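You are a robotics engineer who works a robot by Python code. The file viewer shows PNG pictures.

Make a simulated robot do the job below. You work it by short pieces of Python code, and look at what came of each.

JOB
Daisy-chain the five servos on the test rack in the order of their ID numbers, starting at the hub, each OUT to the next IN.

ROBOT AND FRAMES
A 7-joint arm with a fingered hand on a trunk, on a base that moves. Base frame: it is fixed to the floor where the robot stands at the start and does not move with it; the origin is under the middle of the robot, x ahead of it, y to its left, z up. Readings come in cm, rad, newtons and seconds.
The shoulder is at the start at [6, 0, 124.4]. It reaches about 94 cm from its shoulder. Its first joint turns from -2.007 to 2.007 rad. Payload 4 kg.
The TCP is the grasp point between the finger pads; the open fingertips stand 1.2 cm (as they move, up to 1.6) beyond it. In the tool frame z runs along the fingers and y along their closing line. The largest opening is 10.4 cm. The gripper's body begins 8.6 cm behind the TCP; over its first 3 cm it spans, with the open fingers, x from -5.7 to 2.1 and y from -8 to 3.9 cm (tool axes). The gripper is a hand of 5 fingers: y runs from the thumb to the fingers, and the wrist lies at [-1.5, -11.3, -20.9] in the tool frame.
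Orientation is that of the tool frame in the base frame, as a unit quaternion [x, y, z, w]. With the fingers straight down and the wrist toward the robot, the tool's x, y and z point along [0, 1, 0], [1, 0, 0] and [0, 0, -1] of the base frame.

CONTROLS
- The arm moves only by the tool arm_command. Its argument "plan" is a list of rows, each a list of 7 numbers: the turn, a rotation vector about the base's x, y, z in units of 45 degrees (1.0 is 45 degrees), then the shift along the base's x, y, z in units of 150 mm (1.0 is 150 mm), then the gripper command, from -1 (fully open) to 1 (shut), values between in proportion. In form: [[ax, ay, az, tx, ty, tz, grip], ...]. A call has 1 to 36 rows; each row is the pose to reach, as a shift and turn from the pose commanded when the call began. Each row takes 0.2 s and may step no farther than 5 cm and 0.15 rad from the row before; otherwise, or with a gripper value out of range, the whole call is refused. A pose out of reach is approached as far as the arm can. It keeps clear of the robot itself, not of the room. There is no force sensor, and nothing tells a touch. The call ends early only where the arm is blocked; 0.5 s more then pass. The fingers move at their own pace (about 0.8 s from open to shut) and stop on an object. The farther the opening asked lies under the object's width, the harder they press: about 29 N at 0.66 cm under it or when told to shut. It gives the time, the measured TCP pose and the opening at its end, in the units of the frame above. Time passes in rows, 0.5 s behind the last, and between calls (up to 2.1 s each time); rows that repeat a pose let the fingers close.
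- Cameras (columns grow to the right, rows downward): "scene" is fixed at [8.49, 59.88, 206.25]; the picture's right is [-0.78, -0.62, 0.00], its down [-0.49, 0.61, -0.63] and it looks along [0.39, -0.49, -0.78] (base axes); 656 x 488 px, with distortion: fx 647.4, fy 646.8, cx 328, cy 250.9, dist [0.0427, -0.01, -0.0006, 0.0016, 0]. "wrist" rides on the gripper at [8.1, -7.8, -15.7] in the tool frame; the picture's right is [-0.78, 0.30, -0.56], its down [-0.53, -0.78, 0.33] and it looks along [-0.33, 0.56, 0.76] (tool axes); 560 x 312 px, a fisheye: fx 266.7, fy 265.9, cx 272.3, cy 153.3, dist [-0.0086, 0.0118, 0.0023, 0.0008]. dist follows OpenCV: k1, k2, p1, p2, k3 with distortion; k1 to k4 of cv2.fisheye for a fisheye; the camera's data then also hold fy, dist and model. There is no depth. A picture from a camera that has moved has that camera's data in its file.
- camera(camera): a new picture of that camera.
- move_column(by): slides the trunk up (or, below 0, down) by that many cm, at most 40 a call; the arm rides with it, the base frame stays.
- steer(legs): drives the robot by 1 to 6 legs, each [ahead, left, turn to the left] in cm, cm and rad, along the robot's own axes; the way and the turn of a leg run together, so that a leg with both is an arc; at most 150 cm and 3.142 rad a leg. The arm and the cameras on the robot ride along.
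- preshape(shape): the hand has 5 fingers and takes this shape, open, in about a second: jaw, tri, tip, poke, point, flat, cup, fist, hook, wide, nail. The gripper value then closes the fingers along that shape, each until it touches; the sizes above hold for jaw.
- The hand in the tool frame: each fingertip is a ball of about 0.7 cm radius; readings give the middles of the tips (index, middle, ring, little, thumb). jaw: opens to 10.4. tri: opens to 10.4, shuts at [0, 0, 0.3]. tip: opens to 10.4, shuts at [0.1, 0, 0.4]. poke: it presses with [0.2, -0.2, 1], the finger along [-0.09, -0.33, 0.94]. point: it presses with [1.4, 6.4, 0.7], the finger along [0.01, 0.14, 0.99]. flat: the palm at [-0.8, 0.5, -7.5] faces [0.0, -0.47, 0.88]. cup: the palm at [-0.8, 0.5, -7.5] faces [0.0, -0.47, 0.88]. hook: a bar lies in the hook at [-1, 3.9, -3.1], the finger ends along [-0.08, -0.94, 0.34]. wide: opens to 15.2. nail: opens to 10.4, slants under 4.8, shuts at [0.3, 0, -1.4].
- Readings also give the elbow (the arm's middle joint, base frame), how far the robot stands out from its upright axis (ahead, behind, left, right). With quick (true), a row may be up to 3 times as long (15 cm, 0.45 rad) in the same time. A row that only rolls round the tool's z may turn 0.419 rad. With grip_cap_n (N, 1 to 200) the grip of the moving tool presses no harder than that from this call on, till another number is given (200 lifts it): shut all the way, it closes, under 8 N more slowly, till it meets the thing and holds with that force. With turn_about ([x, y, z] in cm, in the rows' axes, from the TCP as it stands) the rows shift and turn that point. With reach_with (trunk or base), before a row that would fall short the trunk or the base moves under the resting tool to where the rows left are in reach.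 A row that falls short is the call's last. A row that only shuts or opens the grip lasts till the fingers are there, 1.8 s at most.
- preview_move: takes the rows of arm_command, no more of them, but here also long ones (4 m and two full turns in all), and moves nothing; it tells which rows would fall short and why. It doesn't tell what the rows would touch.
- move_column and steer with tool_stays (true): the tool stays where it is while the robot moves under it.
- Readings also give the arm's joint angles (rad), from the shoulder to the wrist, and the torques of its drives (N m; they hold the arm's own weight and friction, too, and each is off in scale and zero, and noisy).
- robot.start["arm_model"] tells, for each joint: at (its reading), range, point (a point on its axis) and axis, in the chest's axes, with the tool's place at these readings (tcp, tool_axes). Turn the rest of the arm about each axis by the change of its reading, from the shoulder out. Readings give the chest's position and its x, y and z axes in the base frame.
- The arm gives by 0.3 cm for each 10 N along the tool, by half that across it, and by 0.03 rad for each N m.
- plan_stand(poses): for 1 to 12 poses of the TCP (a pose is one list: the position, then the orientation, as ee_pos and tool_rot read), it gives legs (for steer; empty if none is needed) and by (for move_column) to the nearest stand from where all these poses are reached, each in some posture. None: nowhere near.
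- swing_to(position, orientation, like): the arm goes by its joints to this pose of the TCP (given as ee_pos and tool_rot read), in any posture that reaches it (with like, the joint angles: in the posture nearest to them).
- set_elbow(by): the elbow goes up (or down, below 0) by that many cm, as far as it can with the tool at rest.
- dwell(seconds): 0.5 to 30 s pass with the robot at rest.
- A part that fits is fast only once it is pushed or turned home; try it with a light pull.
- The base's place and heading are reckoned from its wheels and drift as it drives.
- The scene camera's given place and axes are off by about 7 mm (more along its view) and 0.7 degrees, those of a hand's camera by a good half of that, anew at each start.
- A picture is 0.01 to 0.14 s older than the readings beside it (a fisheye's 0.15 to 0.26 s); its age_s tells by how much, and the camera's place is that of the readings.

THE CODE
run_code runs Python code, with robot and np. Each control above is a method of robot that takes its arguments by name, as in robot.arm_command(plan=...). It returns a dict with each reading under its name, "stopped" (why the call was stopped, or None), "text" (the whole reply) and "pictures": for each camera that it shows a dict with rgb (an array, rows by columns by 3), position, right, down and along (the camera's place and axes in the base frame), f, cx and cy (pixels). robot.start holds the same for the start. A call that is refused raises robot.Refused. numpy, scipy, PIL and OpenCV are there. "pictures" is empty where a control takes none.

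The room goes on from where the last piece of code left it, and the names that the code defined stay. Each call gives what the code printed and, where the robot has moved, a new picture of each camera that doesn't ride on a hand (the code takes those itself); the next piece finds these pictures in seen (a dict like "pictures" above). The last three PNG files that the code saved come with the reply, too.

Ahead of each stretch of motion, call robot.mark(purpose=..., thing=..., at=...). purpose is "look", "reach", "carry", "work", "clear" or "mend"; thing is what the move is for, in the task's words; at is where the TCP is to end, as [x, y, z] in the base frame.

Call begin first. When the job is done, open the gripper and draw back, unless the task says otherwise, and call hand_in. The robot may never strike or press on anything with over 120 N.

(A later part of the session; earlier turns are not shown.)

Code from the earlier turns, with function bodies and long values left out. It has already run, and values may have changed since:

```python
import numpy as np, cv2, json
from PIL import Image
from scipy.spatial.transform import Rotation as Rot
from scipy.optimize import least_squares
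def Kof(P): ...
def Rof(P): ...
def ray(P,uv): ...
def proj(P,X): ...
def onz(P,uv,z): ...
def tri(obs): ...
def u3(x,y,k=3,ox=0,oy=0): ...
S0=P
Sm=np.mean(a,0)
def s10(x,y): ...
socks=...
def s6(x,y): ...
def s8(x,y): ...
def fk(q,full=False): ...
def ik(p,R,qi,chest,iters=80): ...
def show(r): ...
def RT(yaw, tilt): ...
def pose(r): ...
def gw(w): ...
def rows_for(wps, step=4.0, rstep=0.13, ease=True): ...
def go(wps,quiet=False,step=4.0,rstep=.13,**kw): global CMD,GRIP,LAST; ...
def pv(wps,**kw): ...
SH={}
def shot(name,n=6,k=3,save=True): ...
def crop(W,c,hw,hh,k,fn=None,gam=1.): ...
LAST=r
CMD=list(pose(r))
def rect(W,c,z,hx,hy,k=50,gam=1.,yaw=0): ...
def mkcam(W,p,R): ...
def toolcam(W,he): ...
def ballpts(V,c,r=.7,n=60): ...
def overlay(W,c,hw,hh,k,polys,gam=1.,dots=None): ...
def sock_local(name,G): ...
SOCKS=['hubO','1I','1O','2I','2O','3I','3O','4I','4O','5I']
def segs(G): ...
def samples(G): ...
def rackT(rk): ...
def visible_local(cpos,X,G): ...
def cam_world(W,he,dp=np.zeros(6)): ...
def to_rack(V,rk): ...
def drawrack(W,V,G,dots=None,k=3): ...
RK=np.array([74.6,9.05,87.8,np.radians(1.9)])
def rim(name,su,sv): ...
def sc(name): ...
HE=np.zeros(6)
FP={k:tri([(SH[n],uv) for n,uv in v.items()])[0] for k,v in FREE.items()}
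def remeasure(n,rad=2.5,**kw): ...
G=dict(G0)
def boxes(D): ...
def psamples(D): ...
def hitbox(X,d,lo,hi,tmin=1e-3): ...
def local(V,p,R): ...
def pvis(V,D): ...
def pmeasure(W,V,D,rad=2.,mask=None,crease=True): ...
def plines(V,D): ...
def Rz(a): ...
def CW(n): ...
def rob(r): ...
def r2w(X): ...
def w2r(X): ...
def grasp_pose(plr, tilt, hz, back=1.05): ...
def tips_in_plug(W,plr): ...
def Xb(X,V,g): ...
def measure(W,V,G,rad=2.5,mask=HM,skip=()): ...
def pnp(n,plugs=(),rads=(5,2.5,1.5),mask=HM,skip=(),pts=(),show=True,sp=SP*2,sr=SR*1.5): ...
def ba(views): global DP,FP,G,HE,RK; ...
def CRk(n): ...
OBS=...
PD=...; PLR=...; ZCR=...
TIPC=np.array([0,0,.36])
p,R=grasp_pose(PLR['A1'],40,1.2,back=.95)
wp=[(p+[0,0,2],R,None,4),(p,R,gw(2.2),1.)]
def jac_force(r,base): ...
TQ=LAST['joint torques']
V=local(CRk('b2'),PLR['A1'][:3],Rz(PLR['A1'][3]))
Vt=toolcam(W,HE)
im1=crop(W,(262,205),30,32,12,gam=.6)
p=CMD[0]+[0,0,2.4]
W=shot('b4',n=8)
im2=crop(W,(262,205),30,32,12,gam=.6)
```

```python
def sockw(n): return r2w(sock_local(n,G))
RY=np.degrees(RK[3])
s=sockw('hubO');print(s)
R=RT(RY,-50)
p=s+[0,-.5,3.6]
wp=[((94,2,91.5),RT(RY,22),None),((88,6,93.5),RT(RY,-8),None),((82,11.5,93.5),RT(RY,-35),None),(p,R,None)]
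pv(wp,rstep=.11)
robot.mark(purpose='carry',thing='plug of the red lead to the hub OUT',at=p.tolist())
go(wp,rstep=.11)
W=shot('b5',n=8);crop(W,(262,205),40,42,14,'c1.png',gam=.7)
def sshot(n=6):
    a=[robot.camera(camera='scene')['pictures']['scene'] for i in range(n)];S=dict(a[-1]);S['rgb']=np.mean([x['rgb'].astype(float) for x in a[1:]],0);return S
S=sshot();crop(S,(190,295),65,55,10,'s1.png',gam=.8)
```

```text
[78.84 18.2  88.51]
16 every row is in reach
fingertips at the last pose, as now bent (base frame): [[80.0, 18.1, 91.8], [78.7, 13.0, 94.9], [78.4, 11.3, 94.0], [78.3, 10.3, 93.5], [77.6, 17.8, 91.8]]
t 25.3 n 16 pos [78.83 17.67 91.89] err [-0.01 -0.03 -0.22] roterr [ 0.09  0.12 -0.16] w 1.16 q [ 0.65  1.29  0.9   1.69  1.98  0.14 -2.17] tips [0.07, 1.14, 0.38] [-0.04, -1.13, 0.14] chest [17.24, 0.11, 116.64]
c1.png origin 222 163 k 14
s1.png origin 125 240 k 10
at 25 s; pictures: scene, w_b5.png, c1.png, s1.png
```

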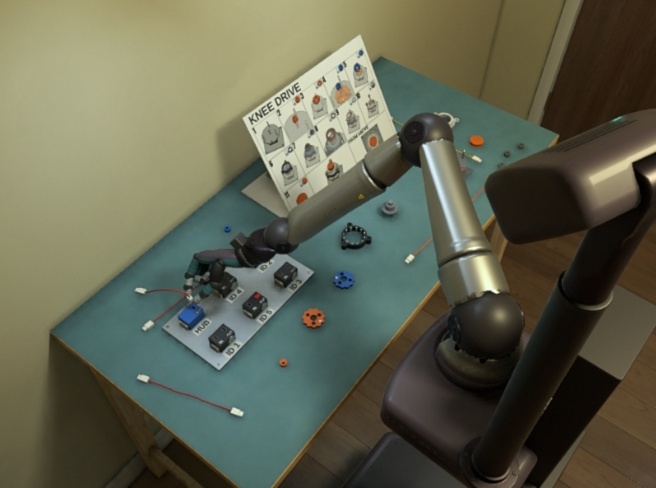

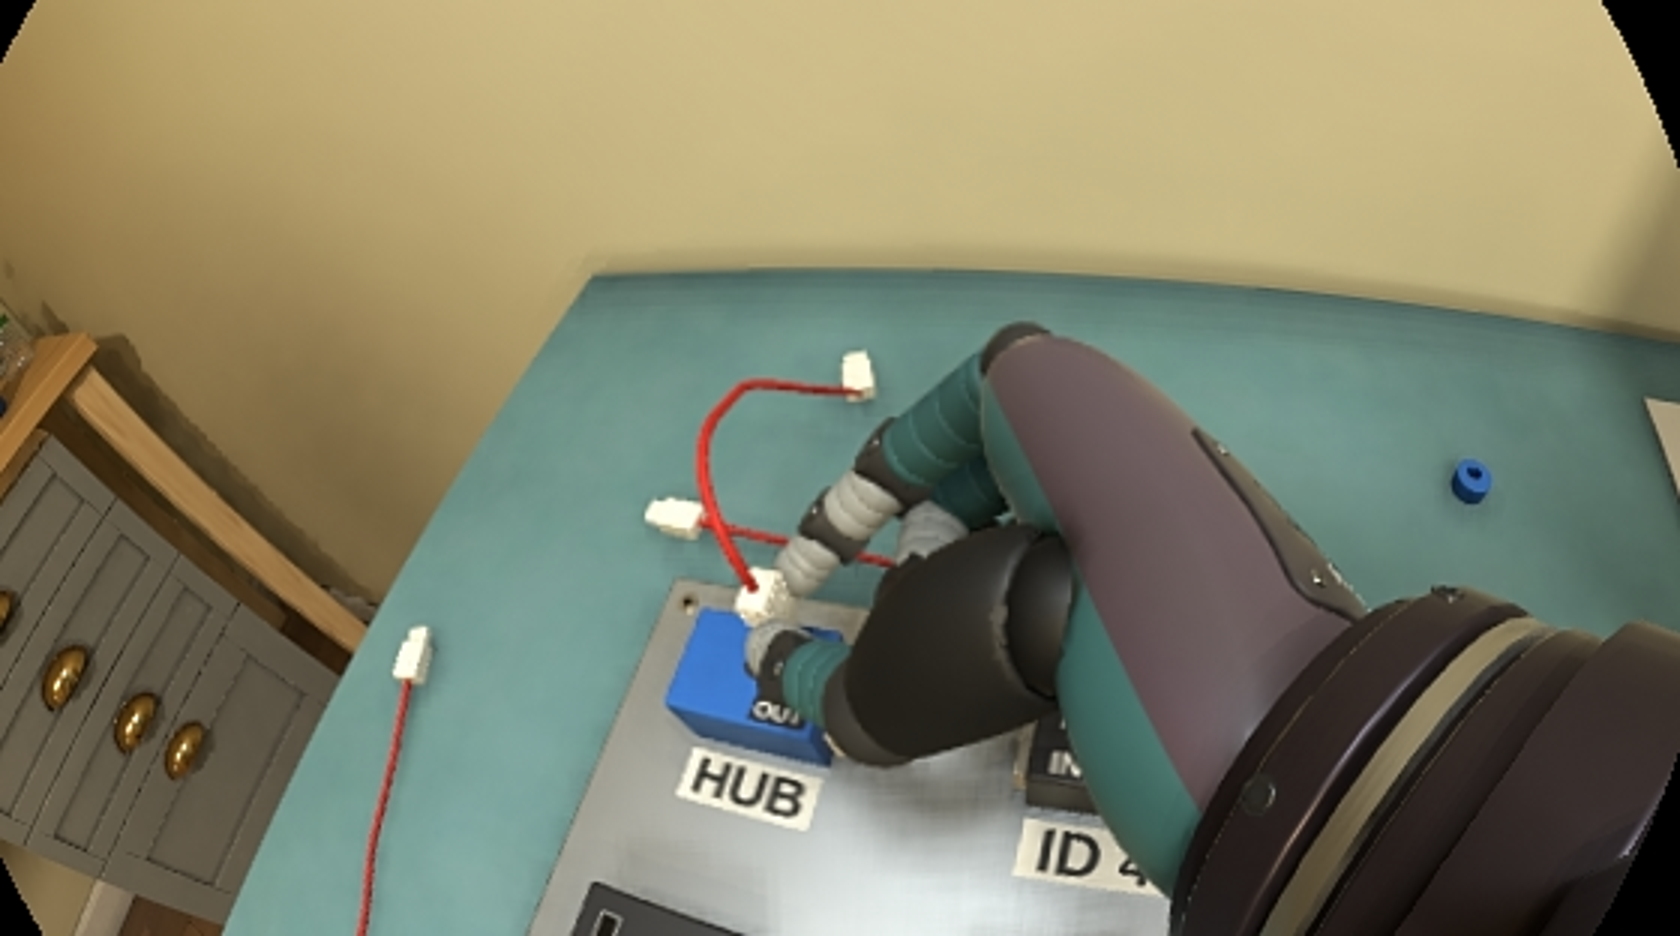

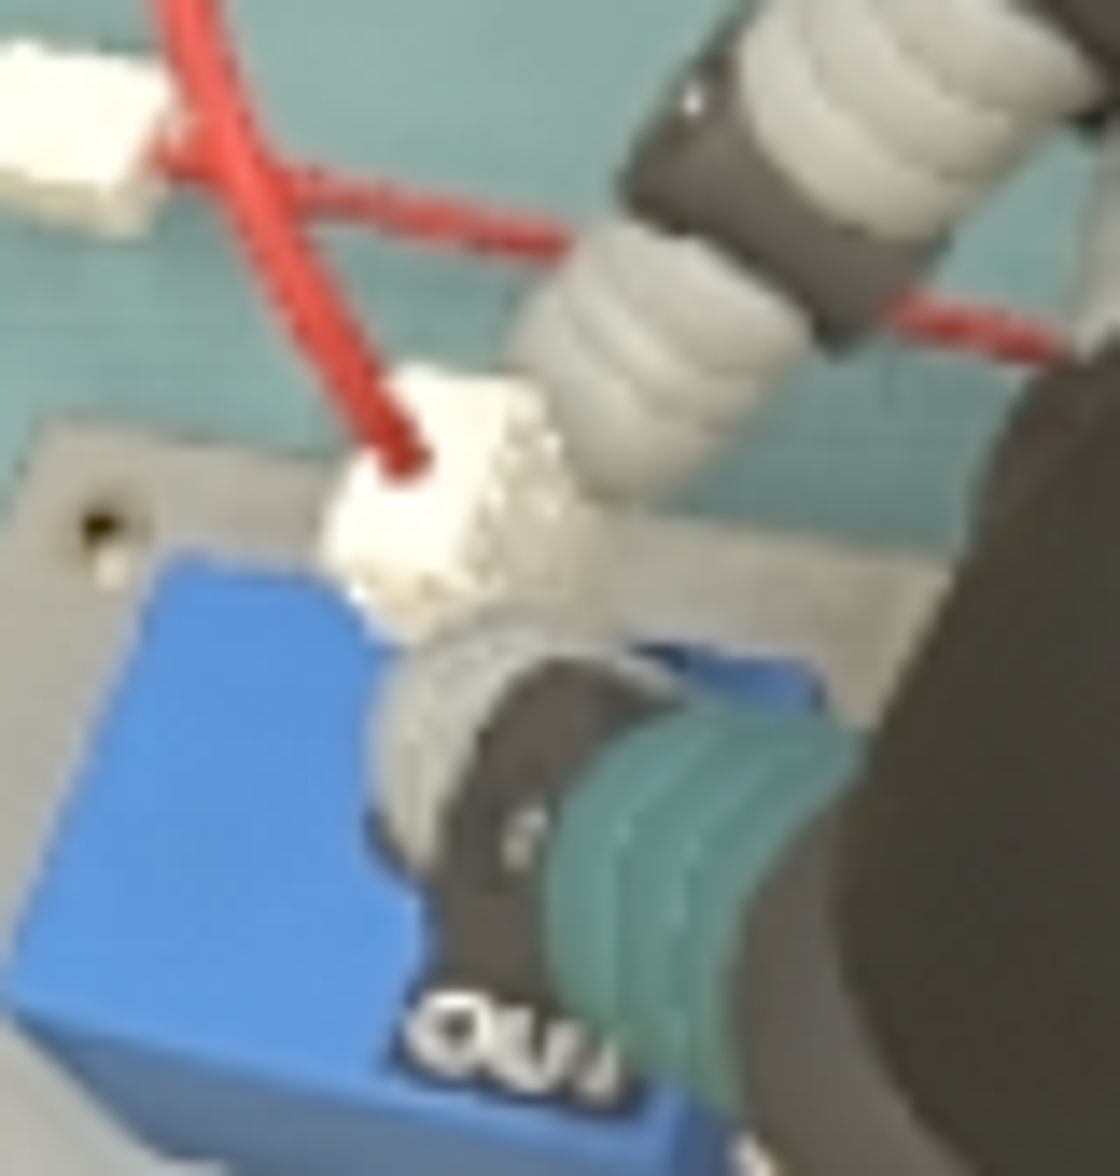

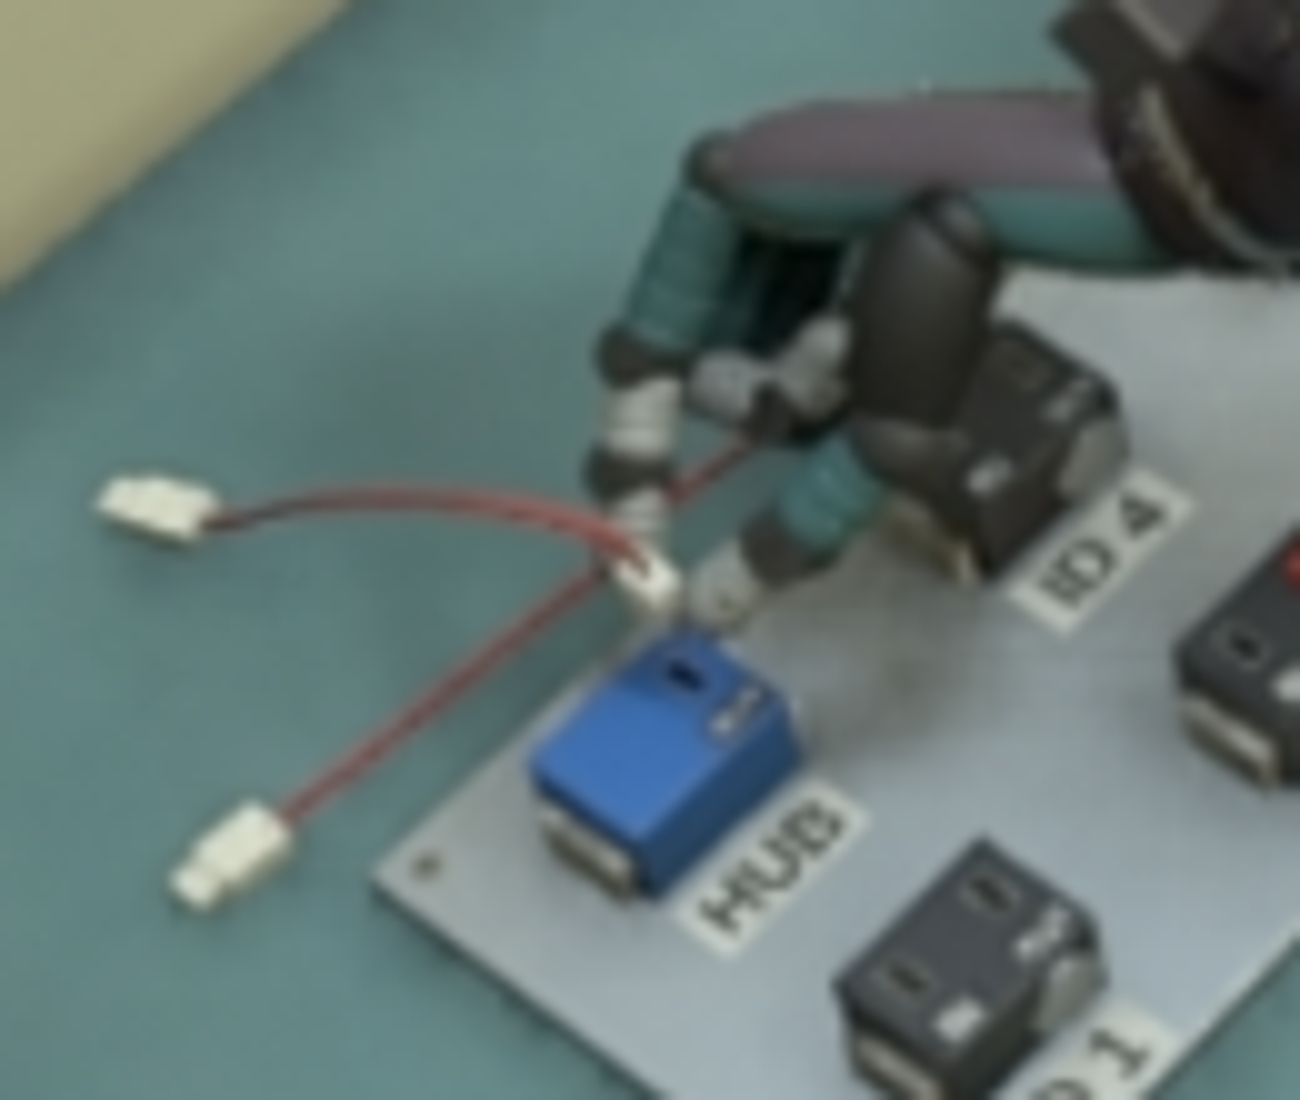

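```python
# scene camera against the rack
SS=dict(S0);SS['rgb']=Sm
X3=np.array([sock_local(k,G) for k in SOCKS]+[[G['pb'],G['pr'],G['pz']],[G['pf'],G['pr'],G['pz']],[G['pf'],G['pl'],G['pz']],[G['pb'],G['pl'],G['pz']]])
U2=np.array([s10(*socks[k]) for k in SOCKS]+[s10(*v) for v in [(948,80),(1493,418),(543,1405),(-8,985)]])
Vr0=to_rack(SS,RK)
def scam(d): return mkcam(SS,Vr0['position']+d[:3],Rot.from_rotvec(d[3:]).as_matrix()@Rof(Vr0))
FAR=[(w2r(FP['signtop']),u3(728,352)),(w2r(FP['signc']),u3(725,573)),(w2r(FP['blue']),u3(681,684))]
def res0(d): return np.r_[d[:3]/1.,d[3:]/.015,((proj(scam(d),X3)-U2)/.4).ravel(),np.ravel([(proj(scam(d),x)[0]-u)/1.2 for x,u in FAR])]
sd=least_squares(res0,np.zeros(6)).x;print(sd[:3],np.degrees(sd[3:]));print((proj(scam(sd),X3)-U2).T)
for rad in(1.5,1.):
    m=measure(SS,scam(sd),G,rad,None,SOCKS);Xs=samples(G)[0]
    sd=least_squares(lambda d:np.r_[res0(d),.5*rob(((proj(scam(d),Xb(Xs,scam(d),G)[m[0]])-m[1])*m[2]).sum(1)/.3)],sd).x
print(len(m[0]),sd[:3],np.degrees(sd[3:]));print((proj(scam(sd),X3)-U2).T)
SC=scam(sd)
HM2=np.zeros((312,560),np.uint8)
cv2.fillPoly(HM2,[np.array([(340,100),(292,130),(256,176),(240,195),(244,235),(290,262),(345,250),(385,312),(560,312),(560,200),(480,188),(400,130)])],1)
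pnp('b5',mask=HM2,skip=['hubO'])
W=SH['b5']
def c14(x,y): return u3(x,y,14,222,163)
# nominal plug pose in the tool frame (tilt 40)
def plug_nominal(phi,back=1.1,drop=.55):
    a=np.radians(abs(phi));sg=-1 if phi>0 else 1
    n=np.array([sg*np.cos(a),0,np.sin(a)]);u=np.array([sg*np.sin(a),0,-np.cos(a)])
    return TIPC+back*n-drop*u,np.c_[n,np.cross(u,n),u]
pp,pR=plug_nominal(40)
Vt=toolcam(W,HE);V=local(Vt,pp,pR)
L,w,h=PD['L'],PD['w'],PD['h']
for c in [(-L,w,h),(-L,-w,h),(-L,-w,-h),(-L,w,-h),(0,w,h),(-L,0,0)]: print(c,(proj(V,c)[0]-[222,163]+.5)*14)
Image.fromarray(overlay(W,(256,202),20,20,24,plines(V,PD),gam=2.)).save('c1.png')
```

```text
[-1.65 -0.89 -0.19] [0.68 0.12 0.8 ]
[[ 0.36  0.36  0.41  0.08  0.23  0.02  0.08  0.41  0.11  0.1  -0.41 -0.07  0.12 -1.56]
 [ 0.47  0.3   0.28  0.18  0.06  0.    0.26  0.11  0.37  0.15 -0.42 -0.32 -0.72 -0.85]]
157 [-1.17 -0.48 -0.18] [0.45 0.37 0.82]
[[ 0.17  0.19  0.25  0.01  0.17 -0.05  0.02  0.28 -0.   -0.01 -0.53 -0.19 -0.14 -1.89]
 [ 0.28  0.22  0.22  0.18  0.09  0.13  0.41  0.    0.3   0.16 -0.38 -0.06 -0.77 -1.13]]
b5 edges 42 med 0.12 dp [ 0.12 -0.41  0.07] [ 0.14 -0.01 -0.05] TCP [78.95 17.26 91.96] minus cmd [ 0.1  -0.44 -0.14] [ 0.22  0.11 -0.21]
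(np.float64(-1.64213206217149), np.float64(0.6140162729617583), np.float64(0.3303071653486986)) [541.22 414.8 ]
(np.float64(-1.64213206217149), np.float64(-0.6140162729617583), np.float64(0.3303071653486986)) [466.19 615.26]
(np.float64(-1.64213206217149), np.float64(-0.6140162729617583), np.float64(-0.3303071653486986)) [351.64 594.05]
(np.float64(-1.64213206217149), np.float64(0.6140162729617583), np.float64(-0.3303071653486986)) [428.81 396.93]
(0, np.float64(0.6140162729617583), np.float64(0.3303071653486986)) [619.08 563.02]
(np.float64(-1.64213206217149), 0, 0) [447.03 504.01]
at 25 s; pictures: d.png, c1.png
```

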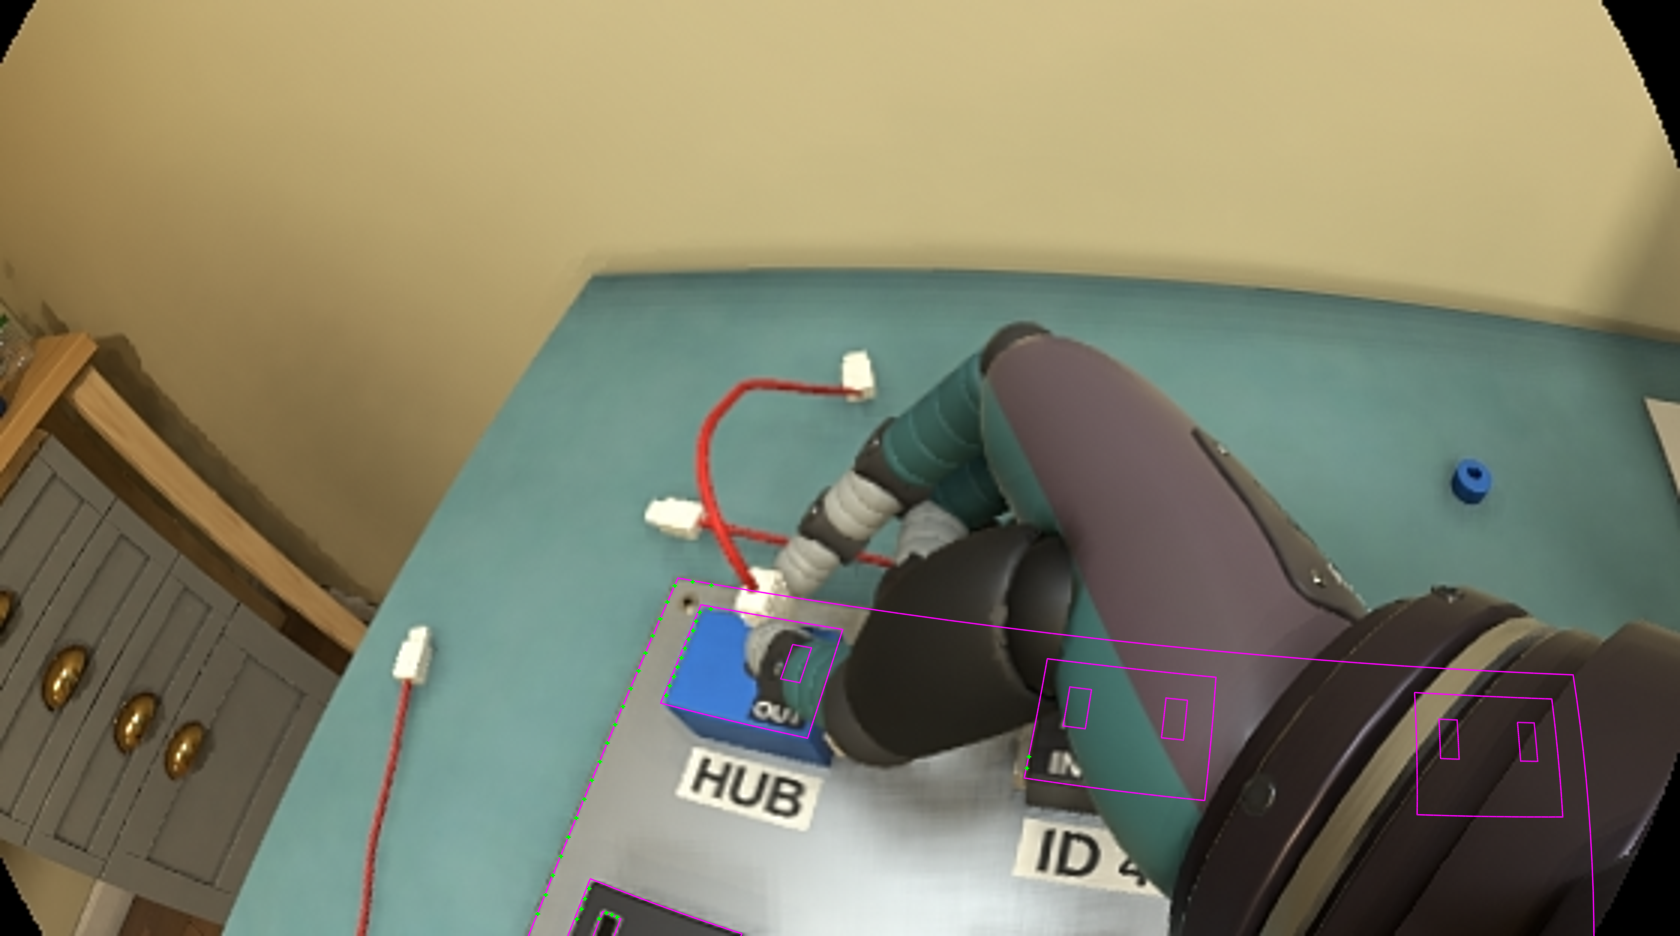

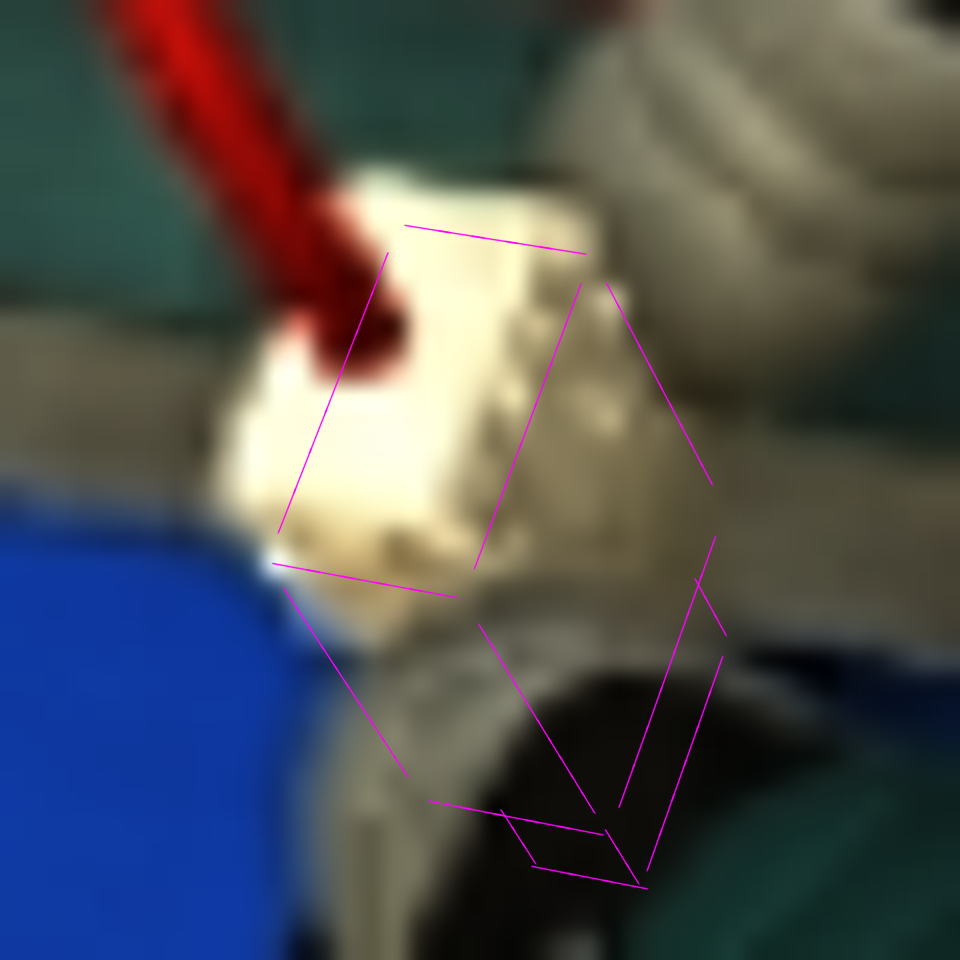

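```python
VIEWS=['a1','a2','a3','a4','a7','b5'];ba(VIEWS)
pnp('b5',mask=HM2,skip=['hubO'],rads=(2,1.5),show=False)
def fit_held(n,pts,S=None,spts=(),init=None,sp=.25,sr=10,rads=(1.5,1.),mask=None,use_scene_edges=False):
    W=SH[n];Vt=toolcam(W,HE);p0,R0=init;XP=list(psamples(PD))[0]
    Rr,tr=rackT(RK)
    def PR(x): return p0+x[:3],R0@Rot.from_rotvec(x[3:]).as_matrix()
    def inrack(x):
        p,R=PR(x);return w2r(W['vp']+W['vR']@p),Rr.T@W['vR']@R
    m=None
    def res(x):
        V=local(Vt,*PR(x));r=[(R0.T@x[:3])/sp,x[3:]/np.radians(sr)]
        for X,uv,sg in pts: r.append((proj(V,X)[0]-uv)/sg)
        Vs=local(SC,*inrack(x))
        for X,uv,sg in spts: r.append((proj(Vs,X)[0]-uv)/sg)
        if m is not None and len(m[0]): r.append(.6*rob(((proj(V,XP[m[0]])-m[1])*m[2]).sum(1)/.4))
        return np.concatenate(r)
    s=least_squares(res,np.zeros(6));x=s.x
    for rad in rads:
        m=pmeasure(W,local(Vt,*PR(x)),PD,rad,mask);s=least_squares(res,x);x=s.x
    p,R=inrack(x);C=np.linalg.inv(s.jac.T@s.jac)
    print('shift',R0.T@x[:3],'rot(roll,pitch,yaw)',np.degrees(x[3:]),'sd',np.sqrt(np.diag(C))[:3],np.degrees(np.sqrt(np.diag(C))[3:]))
    tip=p+R[:,0]*PD['nl'];print('in rack: shoulder',p,'nose tip',tip,'axis',R[:,0],'width dir',R[:,1])
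    V=local(Vt,*PR(x));ims=[overlay(W,proj(V,[-.6,0,0])[0],20,20,18,plines(V,PD),gam=1.,dots=m[1] if m is not None else None)]
    if S is not None:
        Vs=local(SC,p,R);ims.append(overlay(S,proj(Vs,[-.3,0,0])[0],12,12,30,plines(Vs,PD)+[(proj(SC,[a,b]),(0,255,255)) for a,b,t,_,_ in segs(G) if t!='plate'],gam=.8))
    Image.fromarray(np.hstack(ims)).save('c1.png')
    W['held']=PR(x);return PR(x)
def c24(x,y): return u3(x,y,24,236,182)
mk=np.zeros((312,560),np.uint8);cv2.circle(mk,(255,218),12,1,-1)
pts=[((-L,w,h),c24(552,200),.7),((-L,-w,h),c24(440,528),.7),((-L,-w,-h),c24(220,490),.7),((-L,w,-h),c24(350,175),.7),((-L,0,0),c24(375,340),.7)]
SB5=S
H=fit_held('b5',pts,S,[((-L,0,0),u3(648,574,10,125,240),.3)],plug_nominal(40),mask=mk)
print(sock_local('hubO',G))
```

```text
a1 307 med 0.098 dp [-0.05  0.05 -0.03] [ 0.11  0.08 -0.18]
a2 236 med 0.088 dp [ 0.03 -0.01 -0.12] [-0.04  0.03 -0.05]
a3 65 med 0.07 dp [ 0.1   0.12 -0.03] [-0.01 -0.07  0.09]
a4 50 med 0.155 dp [ 0.03 -0.04  0.15] [-0.06  0.11  0.12]
a7 65 med 0.101 dp [-0.13 -0.01  0.01] [-0.07  0.02  0.07]
b5 42 med 0.115 dp [ 0.03 -0.11  0.02] [ 0.05  0.   -0.04]
HE [-0.04 -0.21 -0.67] [-0.43 -0.25 -0.29] sd [0.06 0.09 0.07] [0.1  0.09 0.15]
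RK [74.52  9.   88.69] 2.1607753293853245 sd [0.09 0.06 0.06]
{'cp': 10.498, 'rp': 9.002, 'sp': 1.299, 'ra': 0.559, 'rb': 0.292, 'ub': 1.295, 'uf': -2.108, 'hv': 2.322, 'pz': -2.881, 'pb': 7.993, 'pf': -8.827, 'pl': 15.852, 'pr': -15.887, 'br': 0.206}
b5 edges 43 med 0.09 dp [ 0.03 -0.13  0.04] [ 0.08  0.01 -0.07] TCP [78.86 17.54 91.93] minus cmd [ 0.01 -0.16 -0.18] [ 0.16  0.14 -0.22]
shift [-0.27  0.05 -0.05] rot(roll,pitch,yaw) [-0.58  0.08 -0.46] sd [0.05 0.07 0.09] [1.96 2.34 2.33]
in rack: shoulder [4.71 9.25 2.18] nose tip [4.7  9.26 1.45] axis [-0.01  0.   -1.  ] width dir [ 1.    0.   -0.01]
[4.5 9.2 0. ]
at 25 s; pictures: c1.png
```

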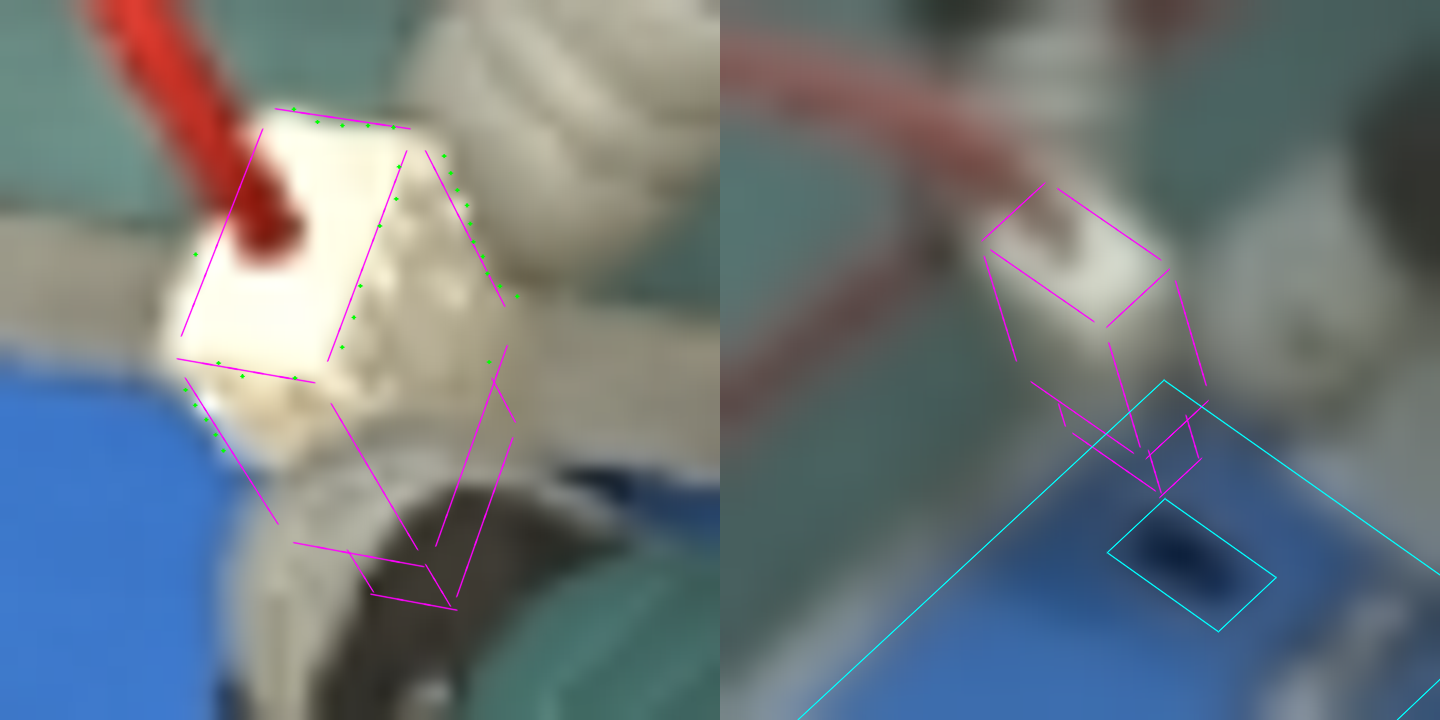

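```python
def nose_r(W,H=None):
    p,R=H if H is not None else W['held'];Rr,_=rackT(RK)
    return w2r(W['vp']+W['vR']@(p+R[:,0]*PD['nl'])),Rr.T@W['vR']@R
tip,_=nose_r(SH['b5']);d=rackT(RK)[0]@(sock_local('hubO',G)+[0,0,.25]-tip);print(d)
robot.mark(purpose='work',thing='plug into the hub OUT',at=(CMD[0]+d-[0,0,1.]).tolist())
go([(CMD[0]+d,None,None,.5)]);TQ=LAST['joint torques'];print(TQ)
W=shot('b6',n=6,save=False);S=sshot()
pnp('b6',mask=HM2,skip=['hubO'],show=False)
print(nose_r(W,H)[0])
H2=fit_held('b6',pts,S,[],H,sp=.08,sr=4,mask=mk)
```

```text
[-0.2  -0.07 -1.2 ]
t 27.2 n 3 pos [78.65 17.63 90.65] err [ 0.   -0.   -0.26] roterr [ 0.04  0.23 -0.19] w 1.16 q [ 0.62  1.3   0.86  1.68  1.99  0.18 -2.18] tips [0.07, 1.14, 0.38] [-0.04, -1.13, 0.14] chest [17.24, 0.12, 116.64]
[-0.83, -19.61, 4.21, -2.1, 0.02, 1.82, -0.07]
b6 edges 50 med 0.12 dp [-0.07 -0.05  0.12] [ 0.22 -0.    0.01] TCP [78.58 17.58 90.77] minus cmd [-0.06 -0.05 -0.13] [ 0.27  0.23 -0.18]
[4.43 9.31 0.3 ]
shift [-0.   -0.01  0.01] rot(roll,pitch,yaw) [ 0.14 -0.21 -0.31] sd [0.04 0.05 0.07] [1.68 1.2  1.52]
in rack: shoulder [4.42 9.3  1.03] nose tip [4.41 9.3  0.3 ] axis [-0.02  0.   -1.  ] width dir [ 1.    0.   -0.02]
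at 27 s; pictures: scene, c1.png
```

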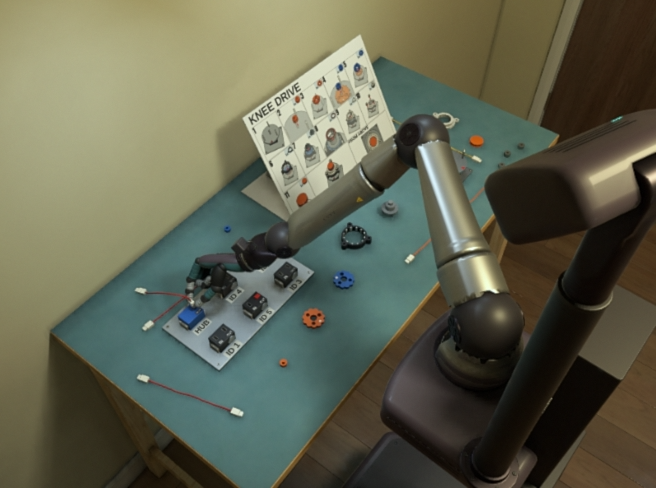

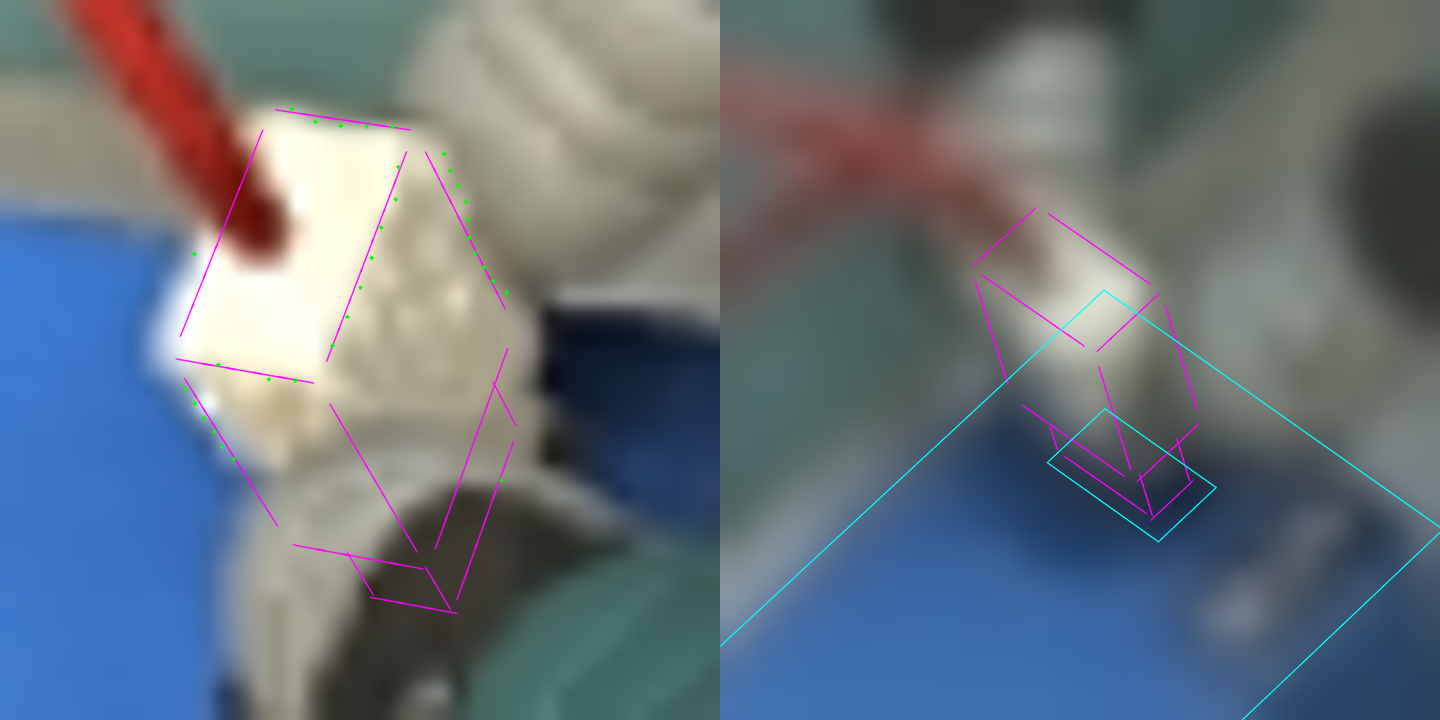

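```python
go([(CMD[0]+[.08,-.04,-.1],None,None),(CMD[0]+[.08,-.04,-.75],None,None,.22)]);print(LAST['joint torques'],jac_force(LAST,TQ))
W=shot('b7',n=6,save=False);S=sshot()
pnp('b7',mask=HM2,skip=['hubO'],show=False)
print(nose_r(W,H)[0])
H3=fit_held('b7',[],S,[],H2,sp=.1,sr=4,mask=mk,rads=(2.5,1.5,1))
```

```text
t 28.5 n 4 pos [78.7  17.51 89.88] err [-0.03 -0.08 -0.28] roterr [ 0.01  0.05 -0.19] w 0.33 q [ 0.62  1.32  0.85  1.67  1.98  0.18 -2.18] tips [0.15, 0.76, 0.32] [0.02, -0.83, 0.28] chest [17.23, 0.11, 116.64]
[-0.34, -20.01, 4.64, -1.9, -0.09, 1.62, -0.07] [ 1.5   1.2  -1.79]
b7 edges 40 med 0.1 dp [-0.05  0.12  0.12] [ 0.15  0.03 -0.06] TCP [78.65 17.63 90.  ] minus cmd [-0.07  0.03 -0.16] [ 0.16  0.08 -0.25]
[ 4.5   9.35 -0.48]
shift [-0.06  0.12  0.02] rot(roll,pitch,yaw) [-0.27 -2.09 -1.22] sd [0.06 0.06 0.09] [3.52 2.16 2.75]
in rack: shoulder [4.62 9.31 0.31] nose tip [ 4.59  9.29 -0.42] axis [-0.04 -0.04 -1.  ] width dir [ 1.    0.01 -0.04]
at 29 s; pictures: scene, c1.png
```

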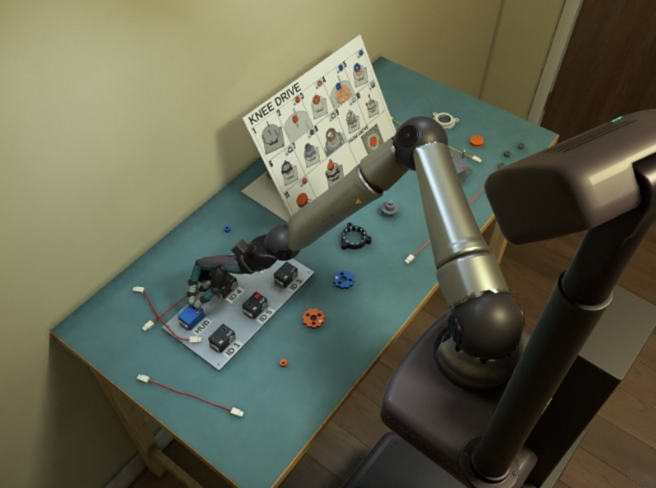

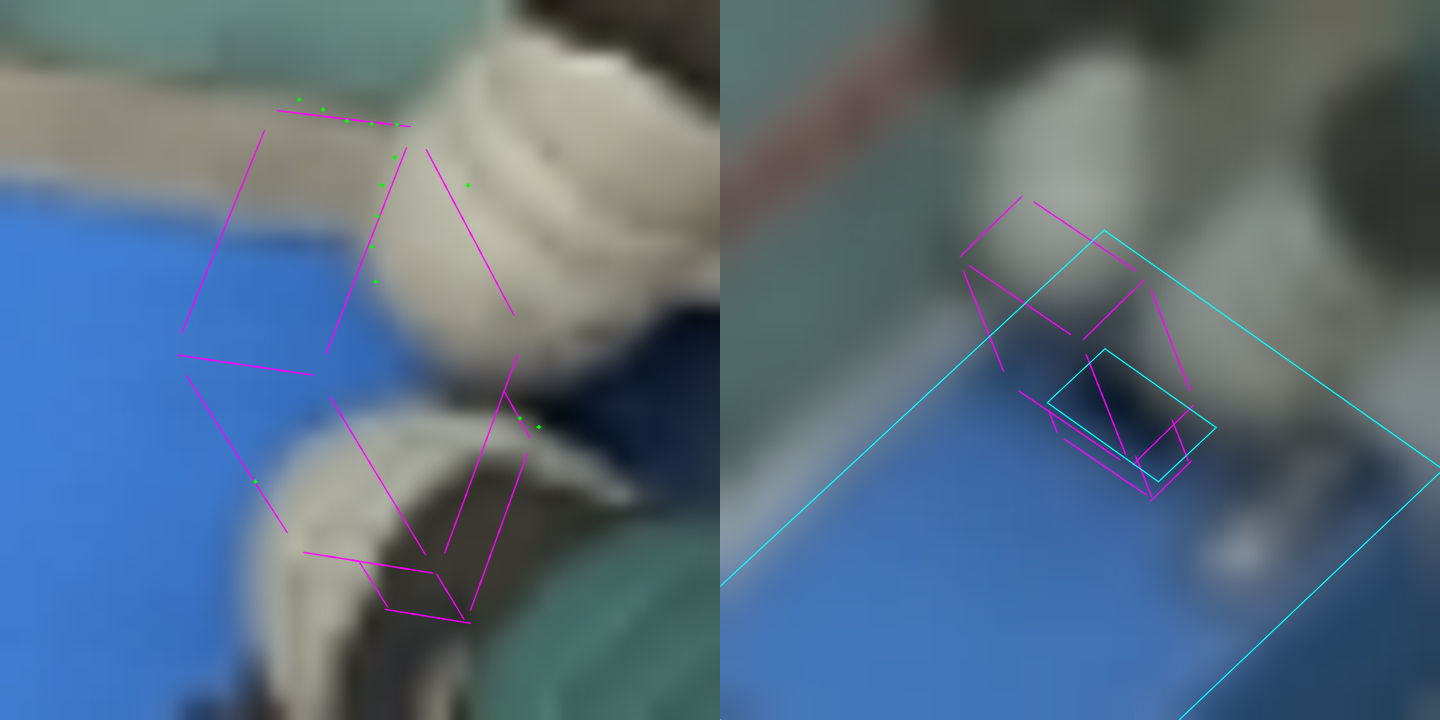

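```python
W=shot('b8',n=6);S=sshot();crop(S,(185,320),70,60,10,'s1.png',gam=.8)
print(LAST['text'])
```

```text
s1.png origin 115 260 k 10
clock: 28.5
ee_pos: [78.7, 17.51, 89.88]
tool_rot: [0.631, 0.651, 0.294, -0.304]
gripper_width: 0.33
shape: tip
fingertips: [[0.15, 0.76, 0.32], [-0.94, -0.38, -4.72], [-2.53, -0.7, -5.56], [-3.56, -0.85, -6.22], [0.02, -0.83, 0.28]]
joint angles: [0.62, 1.316, 0.852, 1.672, 1.981, 0.185, -2.178]
joint torques: [-0.34, -20.01, 4.64, -1.9, -0.09, 1.62, -0.07]
elbow: [50.52, -19.55, 125.17]
joints allow a turn about the tool's z of: [4.538, 0.0]
trunk travel left (down, up): [-74.4, 24.6]
robot x, y, heading: [16.89, -0.25, 0.007]
stands out: [66.1, 27.6, 27.6, 28.1]
chest position: [17.23, 0.11, 116.64]
chest axes: [[1.0, -0.0006, -0.0018], [0.0006, 1.0, -0.0002], [0.0018, 0.0002, 1.0]]
at 29 s; pictures: w_b8.png, s1.png
```

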